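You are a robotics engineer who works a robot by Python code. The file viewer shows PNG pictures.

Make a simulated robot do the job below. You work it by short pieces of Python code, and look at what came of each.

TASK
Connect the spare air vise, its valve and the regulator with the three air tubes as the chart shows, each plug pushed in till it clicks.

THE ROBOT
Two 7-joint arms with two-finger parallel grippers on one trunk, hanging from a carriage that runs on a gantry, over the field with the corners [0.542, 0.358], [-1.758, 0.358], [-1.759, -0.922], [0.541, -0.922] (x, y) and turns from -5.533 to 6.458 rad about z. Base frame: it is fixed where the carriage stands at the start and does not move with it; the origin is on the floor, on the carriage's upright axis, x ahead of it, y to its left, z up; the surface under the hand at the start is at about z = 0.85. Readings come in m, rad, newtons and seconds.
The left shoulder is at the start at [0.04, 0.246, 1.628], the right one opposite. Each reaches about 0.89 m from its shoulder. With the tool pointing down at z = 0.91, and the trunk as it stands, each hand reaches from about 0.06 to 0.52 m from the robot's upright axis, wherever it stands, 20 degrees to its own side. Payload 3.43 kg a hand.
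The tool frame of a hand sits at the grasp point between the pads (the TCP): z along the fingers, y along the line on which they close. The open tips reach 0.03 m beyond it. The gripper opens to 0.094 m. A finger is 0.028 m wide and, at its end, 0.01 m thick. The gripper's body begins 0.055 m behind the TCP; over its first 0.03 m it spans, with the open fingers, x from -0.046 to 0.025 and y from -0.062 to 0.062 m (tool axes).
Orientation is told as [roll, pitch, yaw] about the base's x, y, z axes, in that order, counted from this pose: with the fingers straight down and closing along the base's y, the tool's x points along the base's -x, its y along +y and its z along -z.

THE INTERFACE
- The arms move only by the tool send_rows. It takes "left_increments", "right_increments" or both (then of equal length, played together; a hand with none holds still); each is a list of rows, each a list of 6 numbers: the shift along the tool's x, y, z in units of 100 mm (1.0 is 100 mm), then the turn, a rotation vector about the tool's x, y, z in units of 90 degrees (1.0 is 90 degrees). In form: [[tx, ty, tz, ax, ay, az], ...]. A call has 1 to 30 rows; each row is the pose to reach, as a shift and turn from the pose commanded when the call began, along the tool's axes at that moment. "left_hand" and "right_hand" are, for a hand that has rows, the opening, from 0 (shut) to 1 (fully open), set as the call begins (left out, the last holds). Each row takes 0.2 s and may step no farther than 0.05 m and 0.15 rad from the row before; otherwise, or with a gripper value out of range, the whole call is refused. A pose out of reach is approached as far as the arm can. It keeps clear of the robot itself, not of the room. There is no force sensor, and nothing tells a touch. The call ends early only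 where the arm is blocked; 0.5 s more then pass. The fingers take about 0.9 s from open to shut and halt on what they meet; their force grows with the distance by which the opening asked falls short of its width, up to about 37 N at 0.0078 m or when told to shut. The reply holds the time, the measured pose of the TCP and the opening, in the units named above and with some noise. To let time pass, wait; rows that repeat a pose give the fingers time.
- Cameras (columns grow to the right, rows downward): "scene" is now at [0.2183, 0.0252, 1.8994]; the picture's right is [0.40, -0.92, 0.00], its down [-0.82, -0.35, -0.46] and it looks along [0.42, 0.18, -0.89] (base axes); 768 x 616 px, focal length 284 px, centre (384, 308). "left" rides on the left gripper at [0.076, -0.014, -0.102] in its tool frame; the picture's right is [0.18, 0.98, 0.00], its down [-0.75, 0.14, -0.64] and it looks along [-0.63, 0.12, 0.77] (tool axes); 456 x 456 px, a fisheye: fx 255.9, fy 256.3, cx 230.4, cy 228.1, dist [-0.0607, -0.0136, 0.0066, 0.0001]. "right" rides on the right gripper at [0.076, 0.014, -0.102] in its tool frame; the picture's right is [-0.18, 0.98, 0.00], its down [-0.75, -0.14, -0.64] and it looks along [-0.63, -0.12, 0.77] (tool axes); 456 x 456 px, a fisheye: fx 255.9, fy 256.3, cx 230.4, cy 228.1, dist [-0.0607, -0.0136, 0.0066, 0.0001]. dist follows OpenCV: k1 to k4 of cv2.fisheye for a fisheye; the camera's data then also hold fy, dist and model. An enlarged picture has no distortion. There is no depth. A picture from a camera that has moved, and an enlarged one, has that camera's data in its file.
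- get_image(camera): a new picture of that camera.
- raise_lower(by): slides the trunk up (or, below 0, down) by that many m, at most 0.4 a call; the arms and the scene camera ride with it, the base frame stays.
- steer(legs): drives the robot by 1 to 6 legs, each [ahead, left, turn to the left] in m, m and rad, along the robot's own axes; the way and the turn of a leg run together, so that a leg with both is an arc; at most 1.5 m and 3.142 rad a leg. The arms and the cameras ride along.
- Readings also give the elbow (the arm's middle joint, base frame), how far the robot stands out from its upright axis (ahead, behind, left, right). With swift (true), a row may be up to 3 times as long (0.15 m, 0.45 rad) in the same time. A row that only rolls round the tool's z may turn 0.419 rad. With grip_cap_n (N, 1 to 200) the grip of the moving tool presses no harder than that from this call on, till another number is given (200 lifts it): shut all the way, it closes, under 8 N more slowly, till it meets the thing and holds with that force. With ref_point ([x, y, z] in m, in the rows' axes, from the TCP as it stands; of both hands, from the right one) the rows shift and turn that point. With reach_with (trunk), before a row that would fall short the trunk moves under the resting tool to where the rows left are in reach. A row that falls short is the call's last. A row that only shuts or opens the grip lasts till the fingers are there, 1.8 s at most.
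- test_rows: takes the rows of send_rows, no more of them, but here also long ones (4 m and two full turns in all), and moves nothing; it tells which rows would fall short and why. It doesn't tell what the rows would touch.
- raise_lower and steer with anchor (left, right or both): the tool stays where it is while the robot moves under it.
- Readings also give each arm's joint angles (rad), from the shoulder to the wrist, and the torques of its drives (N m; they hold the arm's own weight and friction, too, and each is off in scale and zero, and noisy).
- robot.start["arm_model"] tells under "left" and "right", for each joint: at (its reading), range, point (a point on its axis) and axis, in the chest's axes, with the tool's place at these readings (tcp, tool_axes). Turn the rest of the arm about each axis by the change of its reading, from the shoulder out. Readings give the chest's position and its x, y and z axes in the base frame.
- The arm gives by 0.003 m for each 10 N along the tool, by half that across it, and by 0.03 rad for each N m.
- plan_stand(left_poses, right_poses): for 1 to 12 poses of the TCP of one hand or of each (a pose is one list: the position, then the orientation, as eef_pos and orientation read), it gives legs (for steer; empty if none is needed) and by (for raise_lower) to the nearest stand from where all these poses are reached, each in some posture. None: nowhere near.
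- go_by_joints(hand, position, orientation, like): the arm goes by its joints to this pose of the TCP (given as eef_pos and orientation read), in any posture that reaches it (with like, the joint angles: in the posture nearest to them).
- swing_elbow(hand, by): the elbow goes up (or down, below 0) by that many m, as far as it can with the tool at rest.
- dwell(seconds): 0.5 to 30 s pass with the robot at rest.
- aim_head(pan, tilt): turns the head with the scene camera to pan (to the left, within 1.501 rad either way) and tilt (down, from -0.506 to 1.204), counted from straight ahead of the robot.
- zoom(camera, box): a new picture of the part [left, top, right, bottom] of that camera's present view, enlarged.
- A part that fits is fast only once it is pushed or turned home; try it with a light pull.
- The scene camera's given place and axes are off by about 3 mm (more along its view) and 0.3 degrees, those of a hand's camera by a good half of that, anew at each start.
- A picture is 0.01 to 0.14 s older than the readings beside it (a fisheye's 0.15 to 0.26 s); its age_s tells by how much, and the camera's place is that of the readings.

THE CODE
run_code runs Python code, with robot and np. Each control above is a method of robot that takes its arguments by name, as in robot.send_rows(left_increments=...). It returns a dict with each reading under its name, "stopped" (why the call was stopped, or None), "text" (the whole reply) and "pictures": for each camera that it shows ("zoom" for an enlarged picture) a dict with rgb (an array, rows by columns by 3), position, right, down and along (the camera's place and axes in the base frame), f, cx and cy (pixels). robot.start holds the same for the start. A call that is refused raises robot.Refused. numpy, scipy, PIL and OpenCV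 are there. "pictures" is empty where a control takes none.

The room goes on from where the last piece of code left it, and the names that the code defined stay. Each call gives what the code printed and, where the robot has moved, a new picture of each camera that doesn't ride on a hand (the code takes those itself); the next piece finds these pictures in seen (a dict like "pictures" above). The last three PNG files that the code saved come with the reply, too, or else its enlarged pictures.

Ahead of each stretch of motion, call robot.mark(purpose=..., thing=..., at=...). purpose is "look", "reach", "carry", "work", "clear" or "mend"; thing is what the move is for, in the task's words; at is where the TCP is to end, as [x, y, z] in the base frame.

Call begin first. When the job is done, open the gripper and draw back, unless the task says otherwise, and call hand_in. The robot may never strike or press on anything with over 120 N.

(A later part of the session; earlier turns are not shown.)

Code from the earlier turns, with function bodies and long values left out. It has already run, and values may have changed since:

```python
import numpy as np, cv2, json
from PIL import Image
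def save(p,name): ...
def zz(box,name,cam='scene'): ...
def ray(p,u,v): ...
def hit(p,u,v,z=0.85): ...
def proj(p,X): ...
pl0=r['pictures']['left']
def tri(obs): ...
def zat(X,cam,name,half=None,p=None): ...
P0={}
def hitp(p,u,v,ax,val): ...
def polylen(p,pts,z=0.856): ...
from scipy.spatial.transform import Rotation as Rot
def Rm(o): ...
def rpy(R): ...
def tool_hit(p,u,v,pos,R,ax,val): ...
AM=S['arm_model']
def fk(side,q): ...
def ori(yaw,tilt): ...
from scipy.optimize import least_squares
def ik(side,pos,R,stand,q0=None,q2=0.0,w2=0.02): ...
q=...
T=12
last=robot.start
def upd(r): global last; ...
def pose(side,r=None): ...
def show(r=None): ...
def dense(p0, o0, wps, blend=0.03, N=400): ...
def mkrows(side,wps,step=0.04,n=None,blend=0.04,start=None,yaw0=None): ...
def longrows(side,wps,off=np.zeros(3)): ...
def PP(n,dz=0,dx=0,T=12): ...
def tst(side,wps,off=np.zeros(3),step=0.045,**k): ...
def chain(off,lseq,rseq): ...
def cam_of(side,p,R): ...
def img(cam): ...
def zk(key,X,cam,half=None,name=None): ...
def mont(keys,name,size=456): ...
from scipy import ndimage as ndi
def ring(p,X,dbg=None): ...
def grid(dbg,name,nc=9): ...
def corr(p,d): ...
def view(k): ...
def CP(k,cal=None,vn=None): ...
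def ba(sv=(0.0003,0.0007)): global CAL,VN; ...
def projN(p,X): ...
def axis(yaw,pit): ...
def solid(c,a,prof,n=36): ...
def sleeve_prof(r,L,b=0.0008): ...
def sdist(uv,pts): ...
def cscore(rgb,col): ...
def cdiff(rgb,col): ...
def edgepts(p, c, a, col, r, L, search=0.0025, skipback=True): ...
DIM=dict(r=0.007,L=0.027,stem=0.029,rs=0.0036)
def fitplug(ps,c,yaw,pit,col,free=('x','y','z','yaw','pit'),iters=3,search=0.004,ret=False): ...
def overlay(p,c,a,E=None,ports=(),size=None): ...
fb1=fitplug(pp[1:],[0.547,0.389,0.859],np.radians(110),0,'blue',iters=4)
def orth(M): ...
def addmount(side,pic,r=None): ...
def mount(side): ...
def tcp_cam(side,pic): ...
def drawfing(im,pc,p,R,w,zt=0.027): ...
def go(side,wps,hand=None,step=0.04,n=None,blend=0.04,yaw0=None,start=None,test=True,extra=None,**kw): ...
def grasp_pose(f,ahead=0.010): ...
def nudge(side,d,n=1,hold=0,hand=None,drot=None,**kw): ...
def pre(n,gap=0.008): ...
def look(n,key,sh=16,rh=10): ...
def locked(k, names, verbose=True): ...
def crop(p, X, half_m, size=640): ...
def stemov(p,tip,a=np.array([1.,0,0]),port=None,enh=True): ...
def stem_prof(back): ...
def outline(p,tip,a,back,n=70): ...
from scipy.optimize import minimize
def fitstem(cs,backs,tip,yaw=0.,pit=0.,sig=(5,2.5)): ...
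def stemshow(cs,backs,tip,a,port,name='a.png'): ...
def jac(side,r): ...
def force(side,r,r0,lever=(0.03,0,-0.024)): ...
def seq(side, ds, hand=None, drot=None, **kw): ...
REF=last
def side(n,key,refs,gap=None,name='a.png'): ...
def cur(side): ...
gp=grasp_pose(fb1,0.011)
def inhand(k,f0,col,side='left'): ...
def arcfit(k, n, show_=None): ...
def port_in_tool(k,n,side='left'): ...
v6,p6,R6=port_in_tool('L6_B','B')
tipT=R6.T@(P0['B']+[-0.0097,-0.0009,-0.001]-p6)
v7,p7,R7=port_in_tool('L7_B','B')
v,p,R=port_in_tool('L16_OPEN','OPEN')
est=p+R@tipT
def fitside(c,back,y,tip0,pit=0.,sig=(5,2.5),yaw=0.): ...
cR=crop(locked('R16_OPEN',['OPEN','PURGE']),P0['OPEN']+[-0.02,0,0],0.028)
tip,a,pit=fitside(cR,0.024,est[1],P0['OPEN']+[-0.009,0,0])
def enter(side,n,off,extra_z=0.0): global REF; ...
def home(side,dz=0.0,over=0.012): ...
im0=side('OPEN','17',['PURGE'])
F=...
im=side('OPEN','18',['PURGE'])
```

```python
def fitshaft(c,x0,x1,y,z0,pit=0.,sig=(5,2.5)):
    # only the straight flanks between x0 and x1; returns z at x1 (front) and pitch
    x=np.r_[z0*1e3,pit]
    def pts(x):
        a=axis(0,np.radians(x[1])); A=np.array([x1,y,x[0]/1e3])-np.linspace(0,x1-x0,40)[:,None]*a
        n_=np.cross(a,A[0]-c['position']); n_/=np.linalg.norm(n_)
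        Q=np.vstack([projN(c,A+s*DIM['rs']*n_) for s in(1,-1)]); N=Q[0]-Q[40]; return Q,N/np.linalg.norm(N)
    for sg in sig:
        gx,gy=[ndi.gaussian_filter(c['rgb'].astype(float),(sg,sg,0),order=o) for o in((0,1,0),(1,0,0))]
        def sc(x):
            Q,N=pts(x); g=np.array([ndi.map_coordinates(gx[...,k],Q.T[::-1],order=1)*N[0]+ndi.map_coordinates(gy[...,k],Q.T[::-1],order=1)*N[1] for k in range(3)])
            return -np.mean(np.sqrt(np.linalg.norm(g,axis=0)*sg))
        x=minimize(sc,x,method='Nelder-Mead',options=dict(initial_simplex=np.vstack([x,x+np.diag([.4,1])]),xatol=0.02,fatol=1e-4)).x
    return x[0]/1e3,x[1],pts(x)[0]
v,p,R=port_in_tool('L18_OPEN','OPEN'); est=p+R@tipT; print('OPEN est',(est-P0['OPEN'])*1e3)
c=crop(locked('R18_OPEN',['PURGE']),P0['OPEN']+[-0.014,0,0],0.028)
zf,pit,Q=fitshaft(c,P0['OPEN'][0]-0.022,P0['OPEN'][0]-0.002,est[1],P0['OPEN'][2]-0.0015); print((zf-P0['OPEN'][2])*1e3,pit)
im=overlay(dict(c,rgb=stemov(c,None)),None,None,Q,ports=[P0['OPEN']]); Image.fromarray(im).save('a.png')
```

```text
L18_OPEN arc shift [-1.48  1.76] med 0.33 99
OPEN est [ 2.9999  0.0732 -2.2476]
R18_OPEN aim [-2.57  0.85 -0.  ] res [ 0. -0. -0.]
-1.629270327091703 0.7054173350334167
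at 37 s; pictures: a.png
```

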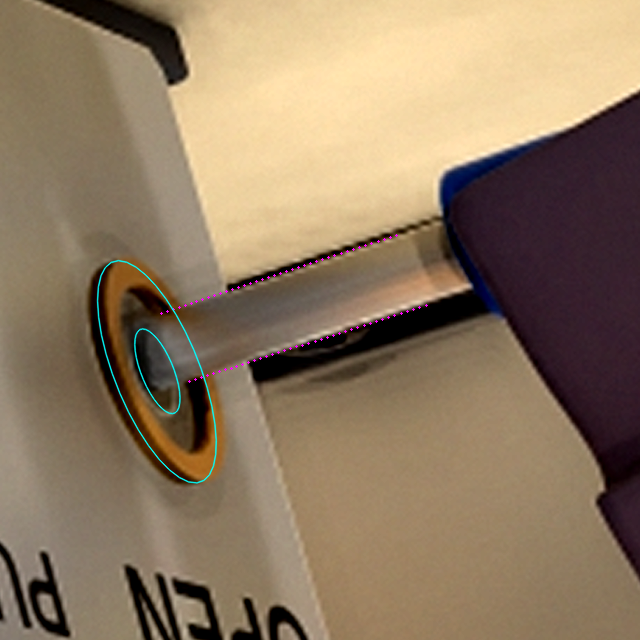

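```python
robot.mark(purpose='mend',thing='blue tube plug at vise port OPEN',at=(cur('left')[0]+[0.005,0,0.0018]).tolist())
seq('left',[[-0.003,0,0.001],[-0.004,0,0.002],[-0.002,0,0.002],[0.001,0,0.002]])
im=side('OPEN','19',['PURGE'])
zk('L19_OPEN',P0['OPEN']+[-0.02,0,0],'left',half=45)
v,p,R=port_in_tool('L19_OPEN','OPEN'); est=p+R@tipT; print('OPEN est',(est-P0['OPEN'])*1e3)
c=crop(locked('R19_OPEN',['PURGE']),P0['OPEN']+[-0.014,0,0],0.028)
zf,pit,Q=fitshaft(c,P0['OPEN'][0]-0.018,P0['OPEN'][0]-0.002,est[1],P0['OPEN'][2]); print((zf-P0['OPEN'][2])*1e3,pit)
mont([overlay(dict(c,rgb=stemov(c,None)),None,None,Q,ports=[P0['OPEN']]),'L19_OPEN'],'a.png',size=640)
```

```text
t 38.6 stopped None tcp [0.6515 0.0547 0.9196] [  0.07 -12.08   0.06] moved [4.9 0.7 0.5] eef [0.6512, 0.0533, 0.9197] w 0.0125 tq [7.63, -5.46, 1.08, 9.11, 0.22, 0.2, 0.1] F [-0.3 -0.1  0.8]
R19_OPEN aim [-0.11 -1.75  0.  ] res [ 0. -0.  0.]
L19_OPEN arc shift [ 0.06 -0.3 ] med 0.77 101
OPEN est [ 7.2551 -0.1655  0.9627]
R19_OPEN aim [-0.11 -1.75  0.  ] res [ 0. -0.  0.]
-0.0550882577895484 1.0860138833522797
at 39 s; pictures: scene, a.png
```

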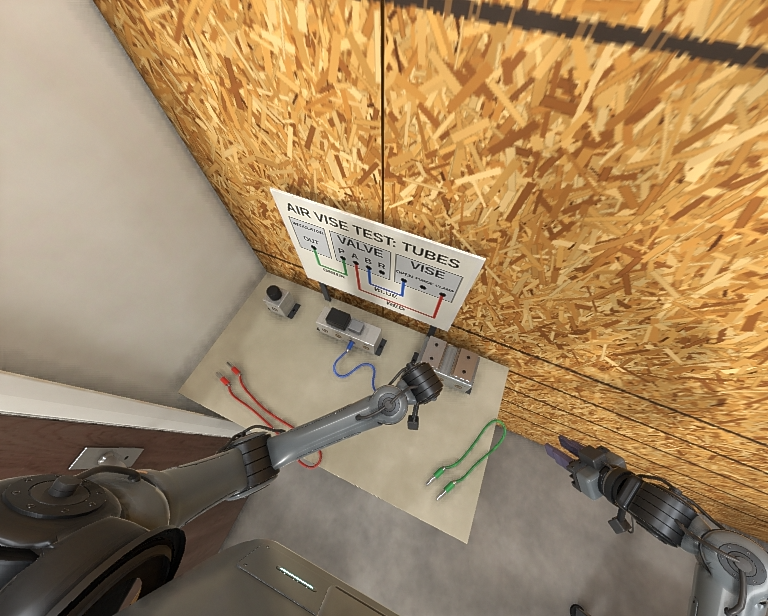

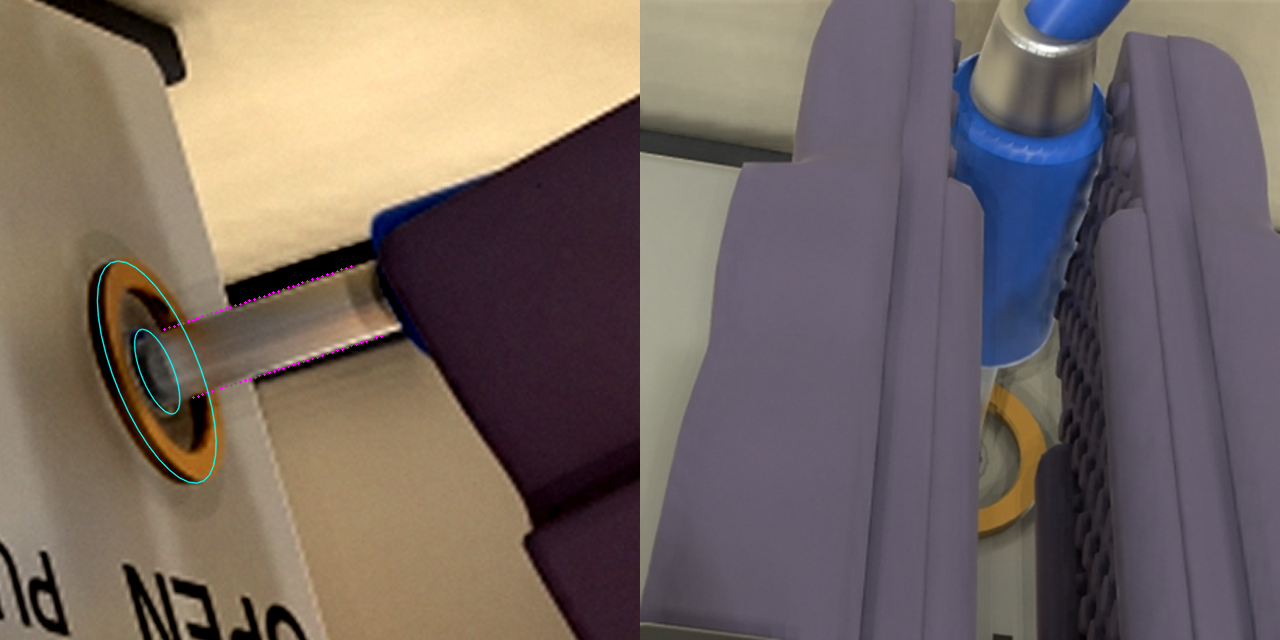

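```python
robot.mark(purpose='work',thing='push the blue plug home in vise port OPEN',at=(cur('left')[0]+[0.0225,0,0]).tolist())
F=home('left',0.0005,over=0.011)
im=side('OPEN','20',['PURGE']); zk('L20_OPEN',P0['OPEN']+[-0.012,0,0],'left',half=45); mont([im,'L20_OPEN'],'a.png',size=640)
```

```text
t 40.3 stopped None tcp [0.6748 0.0541 0.9216] [  0.4  -10.9   -0.05] moved [23.4  0.2  2. ] eef [0.6747, 0.0536, 0.9203] w 0.0125 tq [13.99, -4.96, 4.71, 8.75, 0.65, 3.75, 0.02] F [19.9 -3.9 -8. ]
R20_OPEN aim [ 2.96 -3.37 -0.  ] res [ 0.  0. -0.]
at 40 s; pictures: scene, a.png
```

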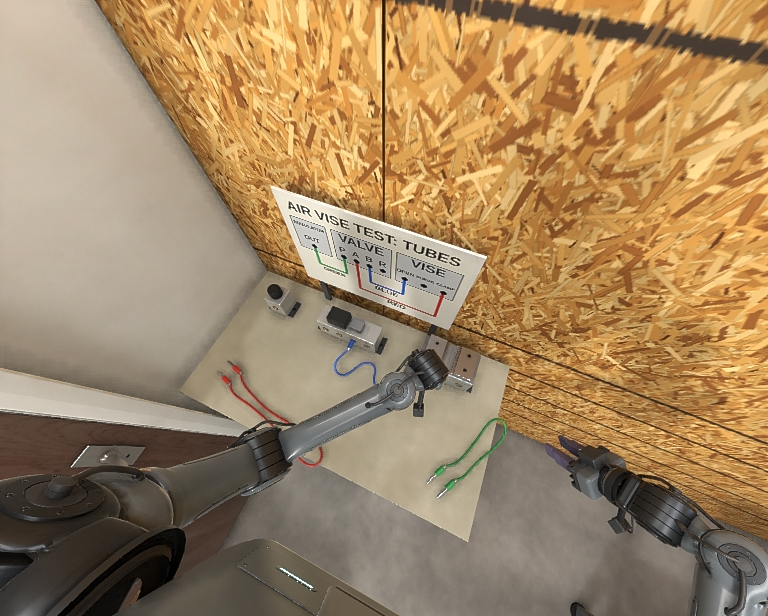

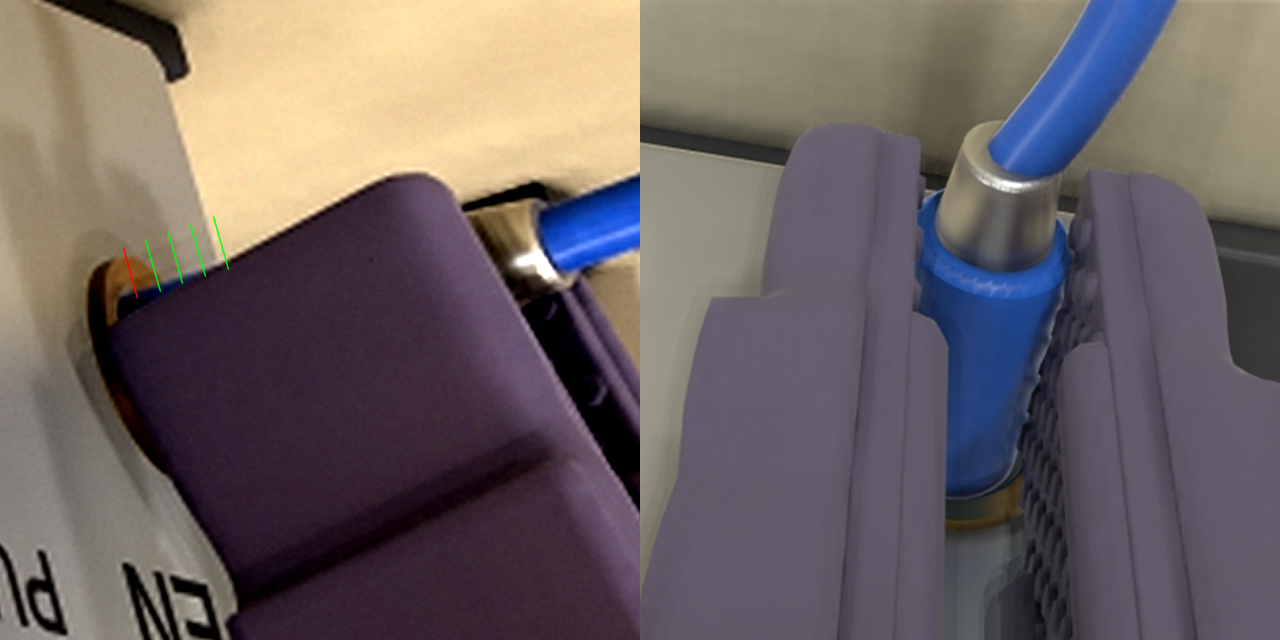

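```python
def pull(side,D=0.018):
    r=seq(side,[[-f*D,0,0] for f in(0.35,0.7,0.92,1,1)]); return force(side,r,REF)
F=pull('left')
im=side('OPEN','21',['PURGE']); zk('L21_OPEN',P0['OPEN']+[-0.012,0,0],'left',half=45); mont([im,'L21_OPEN'],'a.png',size=640)
zk('S21_red',[0.47,0.58,0.857],'scene',half=32); zk('R21_red',[0.47,0.58,0.857],'right',half=14)
ks=['S21_red','L0_red','S0_red']; pp=[CP(k) for k in ks]
fr1=fitplug(pp,[0.452,0.579,0.857],np.radians(75),0,'red',free=('x','y','yaw'),iters=4,search=0.005)
fr2=fitplug(pp,[0.490,0.569,0.857],np.radians(75),0,'red',free=('x','y','yaw'),iters=4,search=0.005)
mont([overlay(dict(p,rgb=overlay(p,fr1['c'],fr1['a'])),fr2['c'],fr2['a']) for p in pp],'b.png')
```

```text
t 41.4 stopped None tcp [0.6752 0.0543 0.9199] [  0.02 -12.15   0.04] moved [ 0.4  0.4 -1.1] eef [0.6743, 0.0535, 0.9194] w 0.0125 tq [5.06, -7.27, -0.85, 9.66, -0.24, -1.26, 0.08] F [-9.9  0.1  5.5]
R21_OPEN aim [1.   4.19 0.  ] res [0. 0. 0.]
c [0.4478 0.5759 0.857 ] yaw 75.31 pit 0.00 r 6.95 L 25.90 med 0.98 [76, 79, 77]
c [0.4857 0.5659 0.857 ] yaw 74.99 pit 0.00 r 6.95 L 25.90 med 0.80 [77, 80, 77]
at 41 s; pictures: scene, a.png, b.png
```

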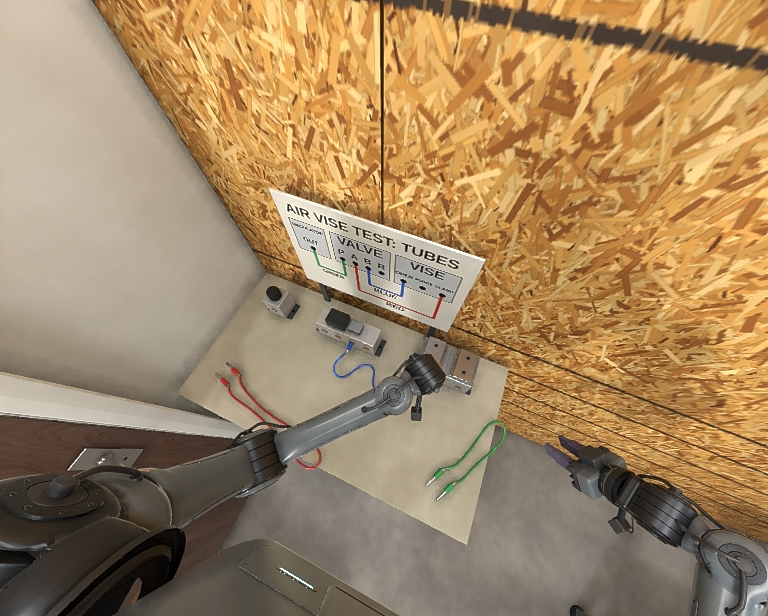

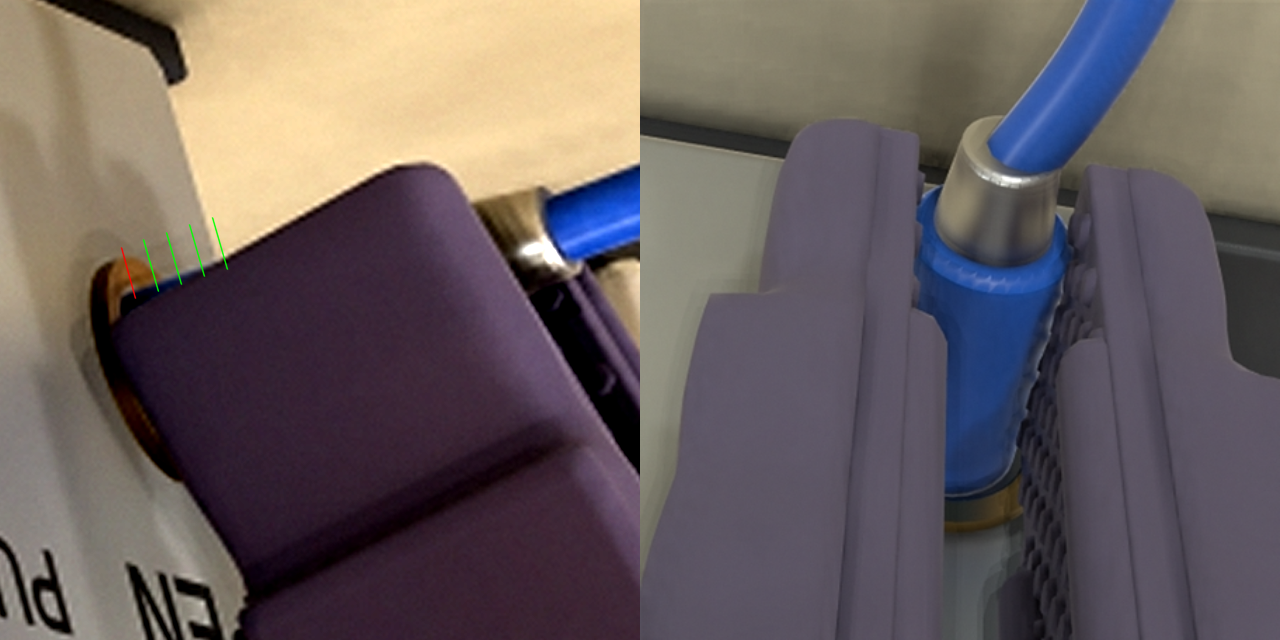

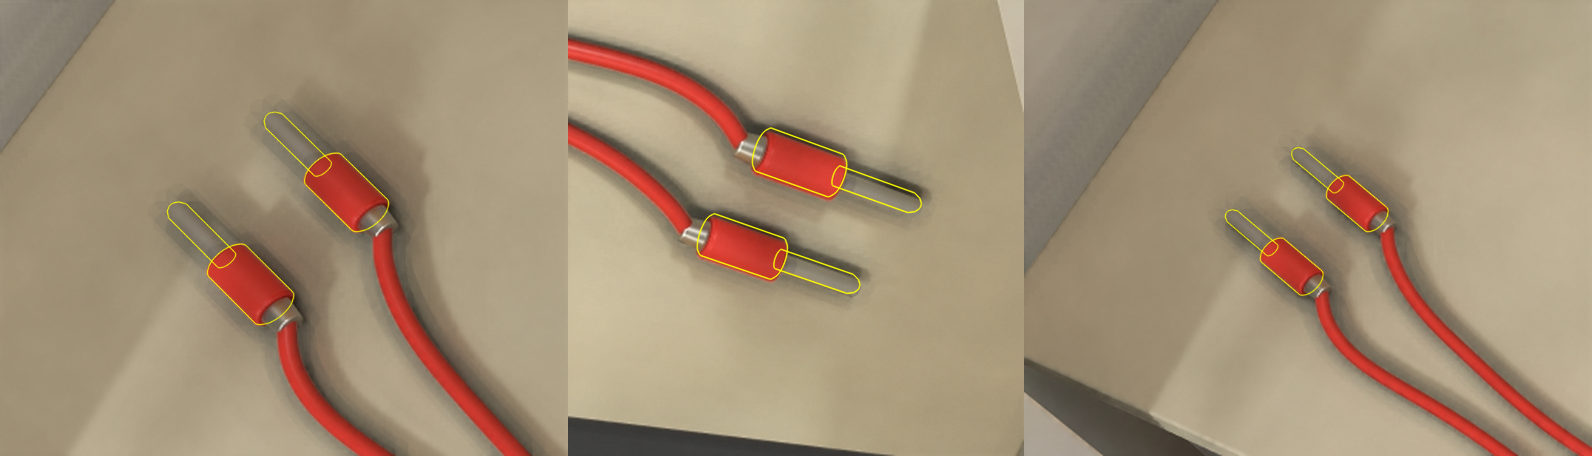

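```python
def simik(side,q,wps,chest,w=np.ones(7),N=80):
    q=np.array(q,float); p0,Rs,_=fk(side,q); D,s=dense(p0+chest,rpy(Rs),wps); E=[]
    for t in np.linspace(0,s[-1],N):
        x=np.array([np.interp(t,s,D[:,k]) for k in range(6)])
        for _ in range(2):
            J,_p=jac(side,{side+'_joint angles':q}); p,R,pts=fk(side,q)
            e=np.r_[x[:3]-chest-p,Rot.from_matrix(Rm(x[3:])@R.T).as_rotvec()]
            q=q+w*np.linalg.pinv(J*w)@e
        E.append(pts[3]+chest)
    return q,np.array(E)
ch=np.array([0.242,0.047,1.428])
q,E=simik('left',AM['left']['at'],[(np.array([0.346,0.347,1.165]),ori(110,12))],np.array([0,0,1.6265])); print('check',q.round(2),E[-1],'real [-0.077,0.565,-0.428,1.953,1.009,-1.965,1.41]')
q,E=simik('left',[-0.227,0.035,-0.11,1.922,0.227,-1.485,-0.106],[(np.array([0.655,0.28,0.96]),ori(0,12)),(np.array([0.555,0.376,0.936]),ori(108,12)),(np.array([0.551,0.38,0.882]),ori(112,12))],ch); print('check',q.round(2),E[-1],'real [-0.215,0.358,-0.335,1.815,0.991,-1.7,1.368]')
gp=grasp_pose(fr2,0.011); p,R=cur('left')
wps=[(p+[-0.02,0,0.045],ori(0,T)),(gp[0]+[0.01,-0.03,0.06],ori(70,T)),(gp[0]+[0,0,0.02],gp[1]),gp]
q,E=simik('left',last['left_joint angles'],wps,ch); print(q.round(2),E[-1],'max y',E[:,1].max())
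hd=zz([55,425,165,500],'a.png')
print('plate',tri([(CP('L0_red')|{k:pl0[k] for k in('f','cx','cy','fy','dist','model')},330,180),(hd,400,260)]))
```

```text
Traceback (most recent call last):
  File "code47", line 12, in <module>
    q,E=simik('left',AM['left']['at'],[(np.array([0.346,0.347,1.165]),ori(110,12))],np.array([0,0,1.6265])); print('check',q.round(2),E[-1],'real [-0.077,0.565,-0.428,1.953,1.009,-1.965,1.41]')
        ~~~~~^^^^^^^^^^^^^^^^^^^^^^^^^^^^^^^^^^^^^^^^^^^^^^^^^^^^^^^^^^^^^^^^^^^^^^^^^^^^^^^^^^^^^^^^^^^^^^
  File "code47", line 8, in simik
    q=q+w*np.linalg.pinv(J*w)@e
        ~^~~~~~~~~~~~~~~~~~~~
ValueError: operands could not be broadcast together with shapes (7,) (7,6)
at 41 s; pictures: none, as the robot has not moved
```

```python
def simik(side,q,wps,chest,w=np.ones(7),N=80):
    q=np.array(q,float); p0,Rs,_=fk(side,q); D,s=dense(p0+chest,rpy(Rs),wps); E=[]
    for t in np.linspace(0,s[-1],N):
        x=np.array([np.interp(t,s,D[:,k]) for k in range(6)])
        for _ in range(2):
            J,_p=jac(side,{side+'_joint angles':q}); p,R,pts=fk(side,q)
            e=np.r_[x[:3]-chest-p,Rot.from_matrix(Rm(x[3:])@R.T).as_rotvec()]
            q=q+w*(np.linalg.pinv(J*w)@e)
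        E.append(pts[3]+chest)
    return q,np.array(E)
ch=np.array([0.242,0.047,1.428])
q,E=simik('left',AM['left']['at'],[(np.array([0.346,0.347,1.165]),ori(110,12))],np.array([0,0,1.6265])); print('check',q.round(2),E[-1],'real [-0.077,0.565,-0.428,1.953,1.009,-1.965,1.41]')
q,E=simik('left',[-0.227,0.035,-0.11,1.922,0.227,-1.485,-0.106],[(np.array([0.655,0.28,0.96]),ori(0,12)),(np.array([0.555,0.376,0.936]),ori(108,12)),(np.array([0.551,0.38,0.882]),ori(112,12))],ch); print('check',q.round(2),E[-1],'real [-0.215,0.358,-0.335,1.815,0.991,-1.7,1.368]')
gp=grasp_pose(fr2,0.011); p,R=cur('left')
wps=[(p+[-0.02,0,0.045],ori(0,T)),(gp[0]+[0.01,-0.03,0.06],ori(70,T)),(gp[0]+[0,0,0.02],gp[1]),gp]
q,E=simik('left',last['left_joint angles'],wps,ch); print(q.round(2),E[-1],'max y',E[:,1].max())
hd=zz([55,425,165,500],'a.png')
```

```text
check [-0.08  0.57 -0.43  1.96  1.01 -1.97  1.41] [0.0459 0.4191 1.3335] real [-0.077,0.565,-0.428,1.953,1.009,-1.965,1.41]
check [-0.23  0.35 -0.32  1.83  0.98 -1.69  1.36] [0.2383 0.4004 1.108 ] real [-0.215,0.358,-0.335,1.815,0.991,-1.7,1.368]
[-0.24 -0.15  0.68  1.86  0.49 -1.39  0.13] [0.2267 0.2616 1.0938] max y 0.40243980726739986
at 41 s; pictures: a.png
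```

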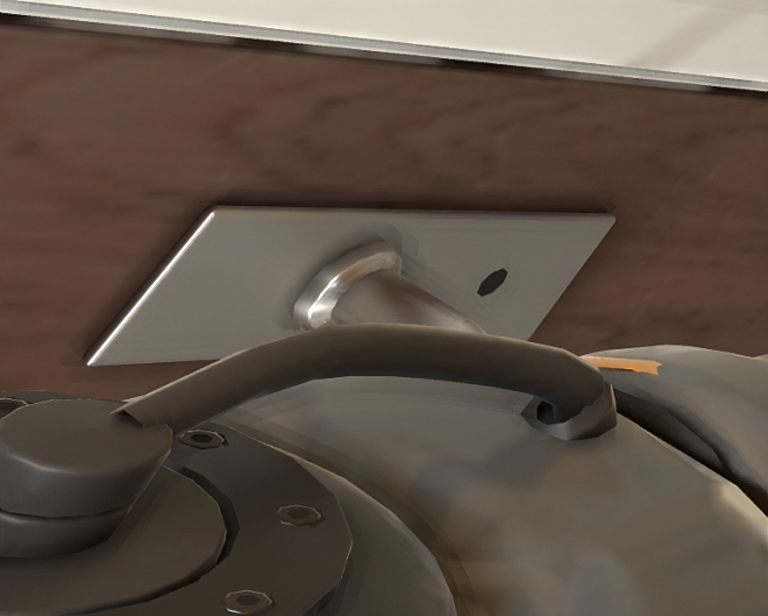

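```python
robot.mark(purpose='clear',thing='blue tube plug in vise port OPEN',at=(cur('left')[0]+[-0.002,0,0]).tolist())
seq('left',[[0.004,0,0],[0.0045,0,0],[0.0045,0,0]],hand=0.32)
assert last['left_width']>0.022
gp=grasp_pose(fr2,0.011); gp[0][2]=0.8805; p,R=cur('left')
robot.mark(purpose='reach',thing='red tube plug',at=gp[0].tolist())
go('left',[(p+[-0.02,0,0.05],ori(0,T)),(gp[0]+[0.006,-0.02,0.065],ori(72,T)),(gp[0]+[0,0,0.02],gp[1]),gp],step=0.04,blend=0.04)
zk('L22_red',fr2['c']+0.008*fr2['a'],'left',half=50); zk('R22_red',fr2['c'],'right',half=14); zk('S22_OPEN',P0['OPEN'],'scene',half=24)
f=inhand('L22_red',fr2,'red')
mont([overlay(CP('L22_red'),f['c'],f['a'],f['E'][0]),'R22_red','S22_OPEN'],'a.png')
```

```text
t 42.2 stopped None tcp [0.6722 0.0548 0.9202] [  0.   -12.23   0.12] moved [-2.5  0.9  0.6] eef [0.6715, 0.0542, 0.9206] w 0.0304 tq [7.56, -5.6, 0.91, 9.37, 0.18, 0.09, 0.14] F [-1.2  0.   1.7]
t 46.3 rows 18 stopped None tcp [0.484  0.5542 0.8821] [  0.02 -12.25  74.73] err mm [ 1.12 -1.07  1.62] w 0.0304 elb [0.2265, 0.2625, 1.09] q [-0.234, -0.148, 0.677, 1.857, 0.51, -1.386, 0.106]
c [0.4878 0.5703 0.8555] yaw 75.21 pit 0.00 r 6.95 L 25.90 med 0.21 [76]
sleeve from TCP (ahead,left,up) mm [ 16.52   0.53 -26.66] dyaw 0.48
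at 46 s; pictures: scene, a.png
```

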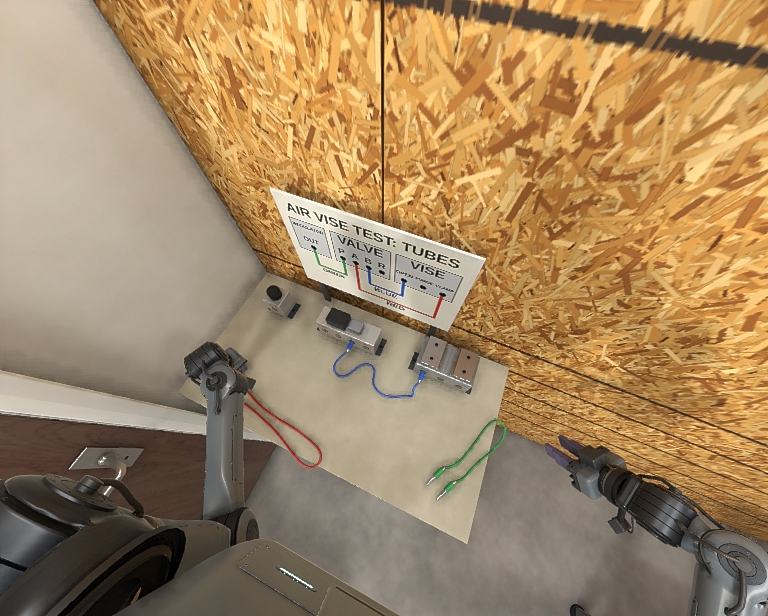

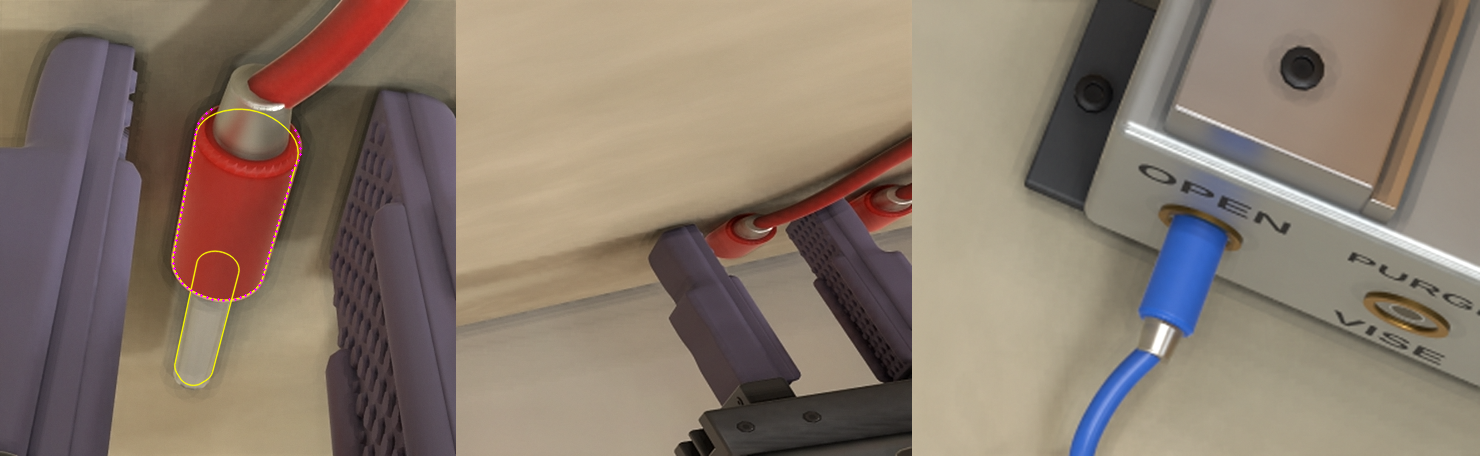

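```python
nudge('left',np.r_[0.0038*fr2['a'][:2],-0.0013],n=1,hold=3,hand=0.0)
assert 0.011<last['left_width']<0.0145
TIP=0.0535; DZ=0.0245
tgt=pre('A',0.009); robot.mark(purpose='carry',thing='red tube plug to valve port A',at=tgt.tolist())
p,R=cur('left')
go('left',[(p+[0.003,-0.008,0.05],ori(72,T)),(np.array([0.575,0.335,0.925]),ori(3,T)),(tgt-[0.035,0,0],ori(0,T)),(tgt,ori(0,T))],step=0.034,blend=0.035)
ks=look('A','23',sh=24,rh=14); mont(ks,'a.png',size=600)
```

```text
t 47.1 stopped None tcp [0.4859 0.5593 0.8824] [  0.11 -12.11  74.71] moved [1.13 4.34 0.57] eef [0.4848, 0.5593, 0.8828] w 0.0124 tq [2.74, 3.69, 0.53, 8.19, 0.04, 0.29, 0.08]
t 51.0 rows 17 stopped None tcp [0.6338 0.3235 0.9196] [  0.09 -11.77   0.11] err mm [ 0.79 -1.88 -0.86] w 0.0124 elb [0.24, 0.2784, 1.0894] q [-0.223, -0.047, 0.084, 1.923, 0.138, -1.491, -0.229]
at 51 s; pictures: scene, a.png
```

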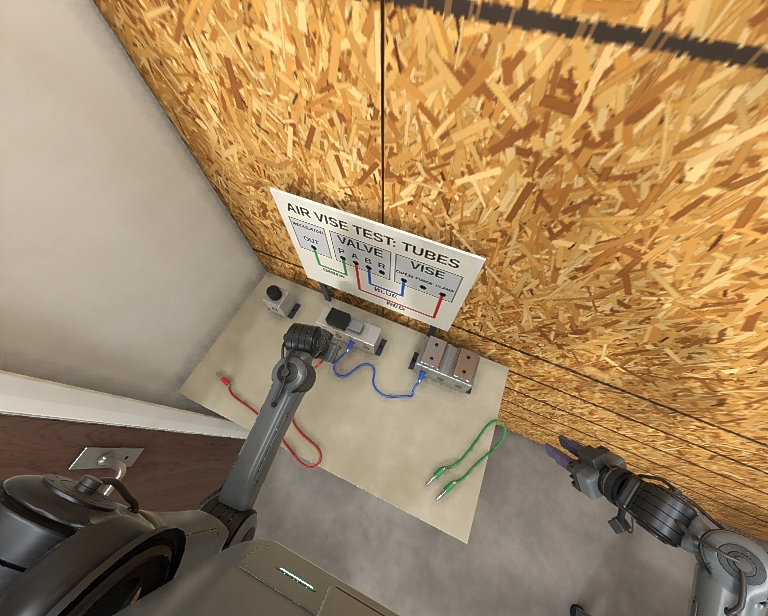

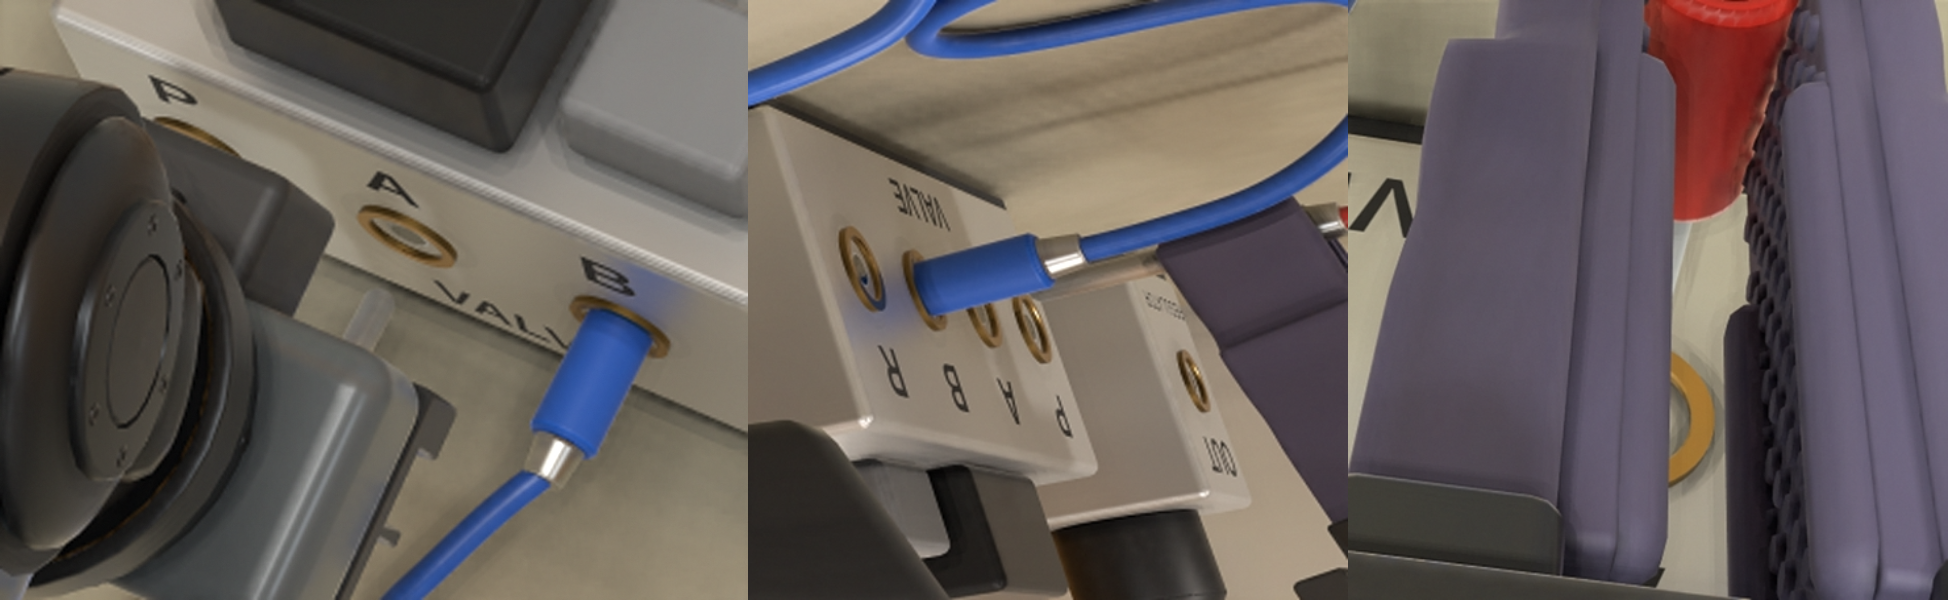

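```python
v,p,R=port_in_tool('L23_A','A'); est=p+R@tipT; print('own cam est',(est-P0['A'])*1e3)
cS=crop(locked('S23_A',['A']),P0['A']+[-0.014,0,0],0.026); cR=crop(locked('R23_A',['R','P']),P0['A']+[-0.022,0,0],0.028)
tip0=P0['A']+[-0.011,est[1]-P0['A'][1],0]
Image.fromarray(np.vstack([np.hstack([stemov(c,None),stemov(c,tip0,port=P0['A'])]) for c in(cS,cR)])).save('a.png')
```

```text
L23_A arc shift [-0.88  1.72] med 0.38 91
own cam est [-10.5208  -1.5254  -0.3523]
S23_A aim [ 0.21 -0.2   0.  ] res [0. 0. 0.]
R23_A aim [-2.97 -1.13 -0.97] res [ 0.5   2.11 -0.44 -2.1  -0.48]
at 51 s; pictures: a.png
```

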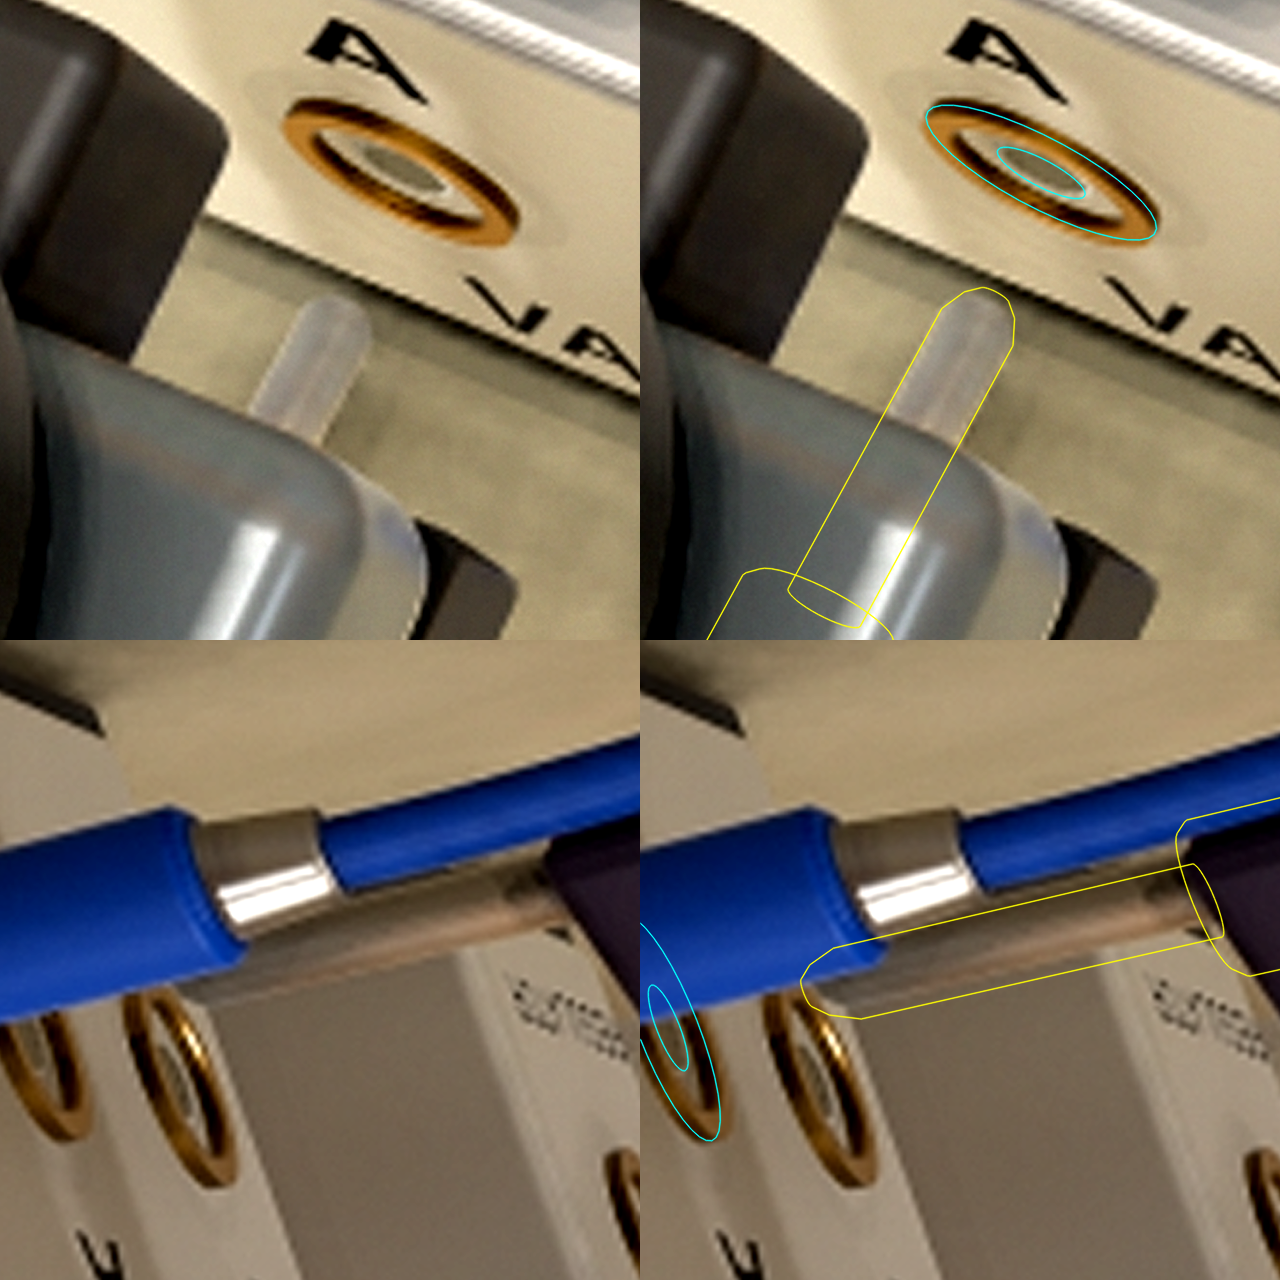

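```python
cR=crop(locked('R23_A',['R','OUT']),P0['A']+[-0.022,0,0],0.028)
def ray_at(c,u,v,ax,val): return hitp(c,u,v,ax,val)
for dz in(0,-0.001,-0.0015): print(dz,(ray_at(cS,336,333,2,P0['A'][2]+dz)+[0.00325,0,0]-P0['A'])*1e3)
tip0=P0['A']+[-0.011,-0.001,-0.0012]
mont([stemov(cS,tip0,port=P0['A']),overlay(dict(cR,rgb=stemov(cR,tip0,port=P0['A'])),None,None,ports=[P0['P']])],'a.png',size=800)
```

```text
R23_A aim [-3.79 -0.89 -1.9 ] res [-0.16  1.81  0.19 -1.81 -0.95]
0 [-11.2207  -1.7183   0.    ]
-0.001 [-10.9462  -1.4064  -1.    ]
-0.0015 [-10.8089  -1.2505  -1.5   ]
at 51 s; pictures: a.png
```

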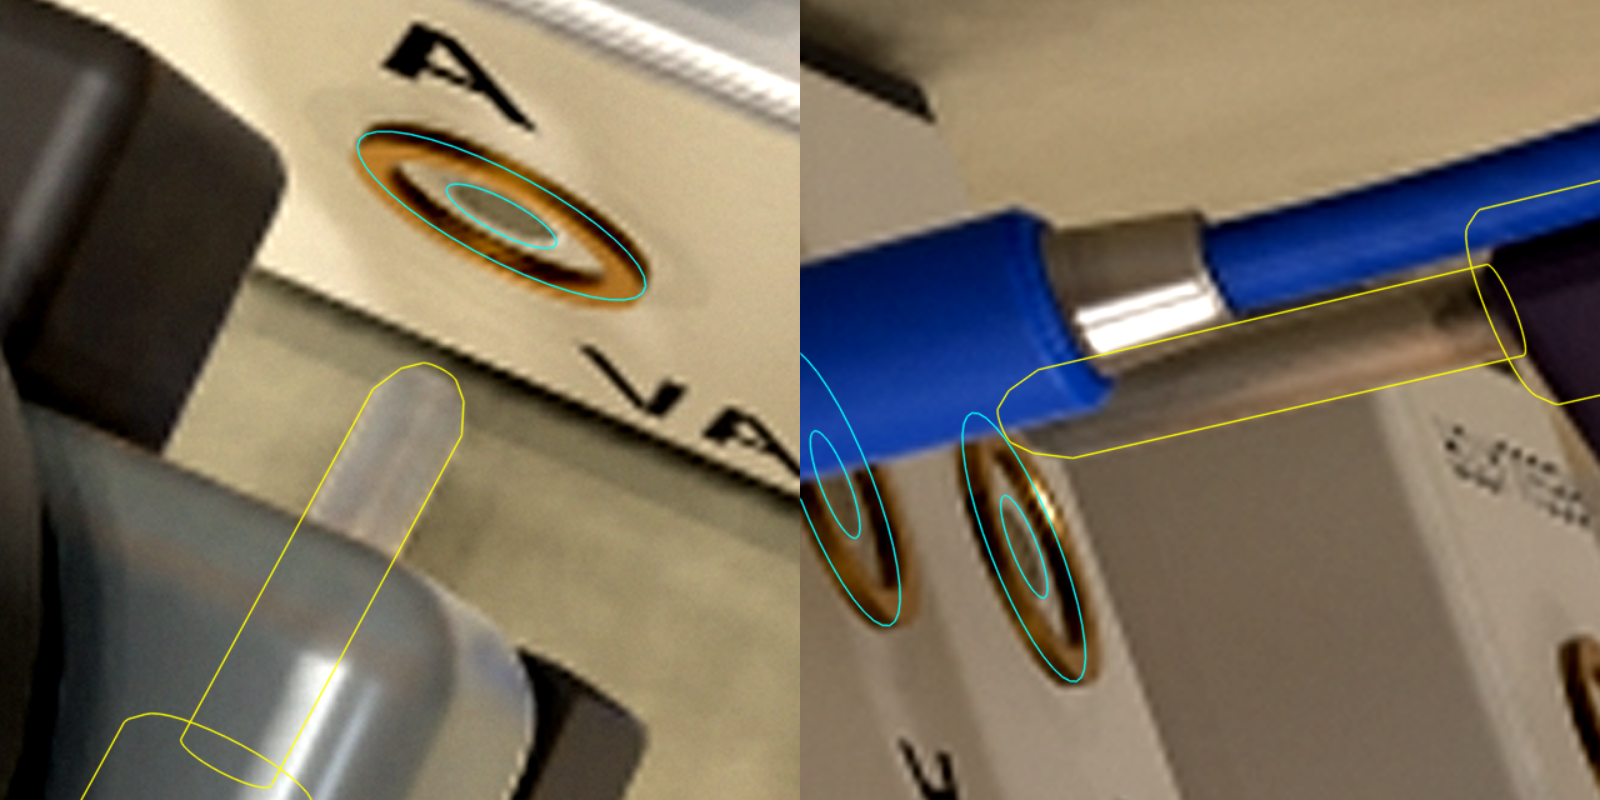

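```python
F=enter('left','A',np.array([-0.011,-0.0013,-0.0017]))
ks=look('A','24',sh=24,rh=14)
if F[0]<4:
    F=home('left',0.0004,over=0.011)
    ks=look('A','25',sh=24,rh=14)
mont(ks,'a.png',size=600)
```

```text
t 52.3 stopped None tcp [0.6537 0.3255 0.921 ] [  0.07 -11.71   0.01] moved [18.8  1.6  1.6] eef [0.6538, 0.3266, 0.9207] w 0.0124 tq [5.69, 0.64, 0.66, 9.1, 0.11, 0.3, 0.09] F [ 0.5  1.2 -0.9]
t 54.0 stopped None tcp [0.6774 0.3258 0.9215] [ -0.22 -10.85   0.1 ] moved [23.6 -0.3  0.6] eef [0.6771, 0.3252, 0.9204] w 0.0124 tq [11.35, 1.28, 0.43, 9.74, -0.06, 3.81, 0.1] F [19.4  2.7 -8.4]
at 54 s; pictures: scene, a.png
```

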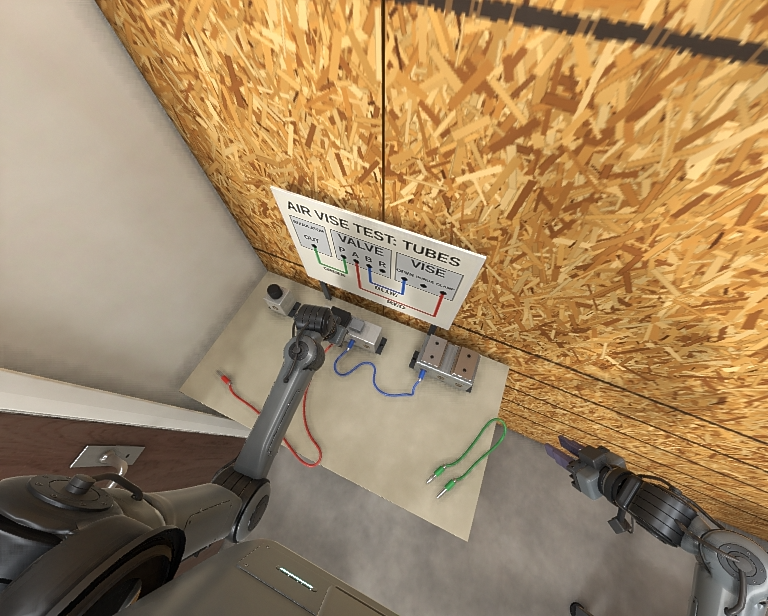

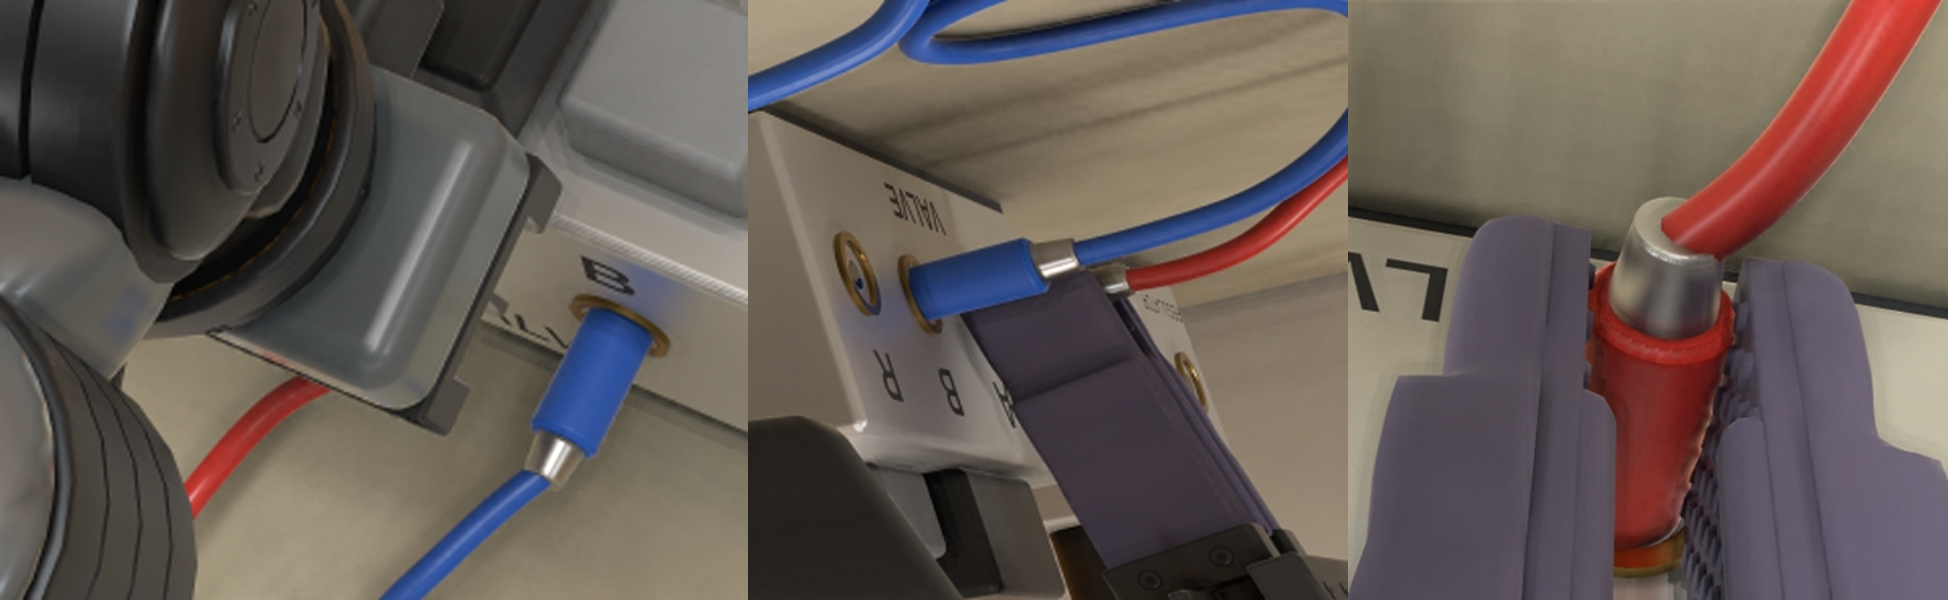

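```python
F=pull('left',0.0185)
zk('L26_A',P0['A']+[-0.012,0,0],'left',half=45)
zk('S26_red',fr1['c'],'scene',half=32); zk('S26_all',[0.5,0.35,0.857],'scene',half=110)
f=fitplug([CP('S26_red')],fr1['c'],fr1['yaw'],0,'red',free=('x','y','yaw'),iters=4,search=0.005)
mont(['L26_A',overlay(CP('S26_red'),f['c'],f['a']),'S26_all'],'a.png',size=560)
```

```text
t 55.2 stopped None tcp [0.6736 0.3254 0.9193] [  0.01 -12.2    0.09] moved [-3.7 -0.1 -1.7] eef [0.6736, 0.3255, 0.9194] w 0.0124 tq [3.67, 0.65, 0.93, 9.48, 0.21, -1.36, 0.09] F [-9.2  0.7  4.8]
c [0.4477 0.576  0.857 ] yaw 75.29 pit 0.00 r 6.95 L 25.90 med 0.63 [76]
at 55 s; pictures: scene, a.png
```

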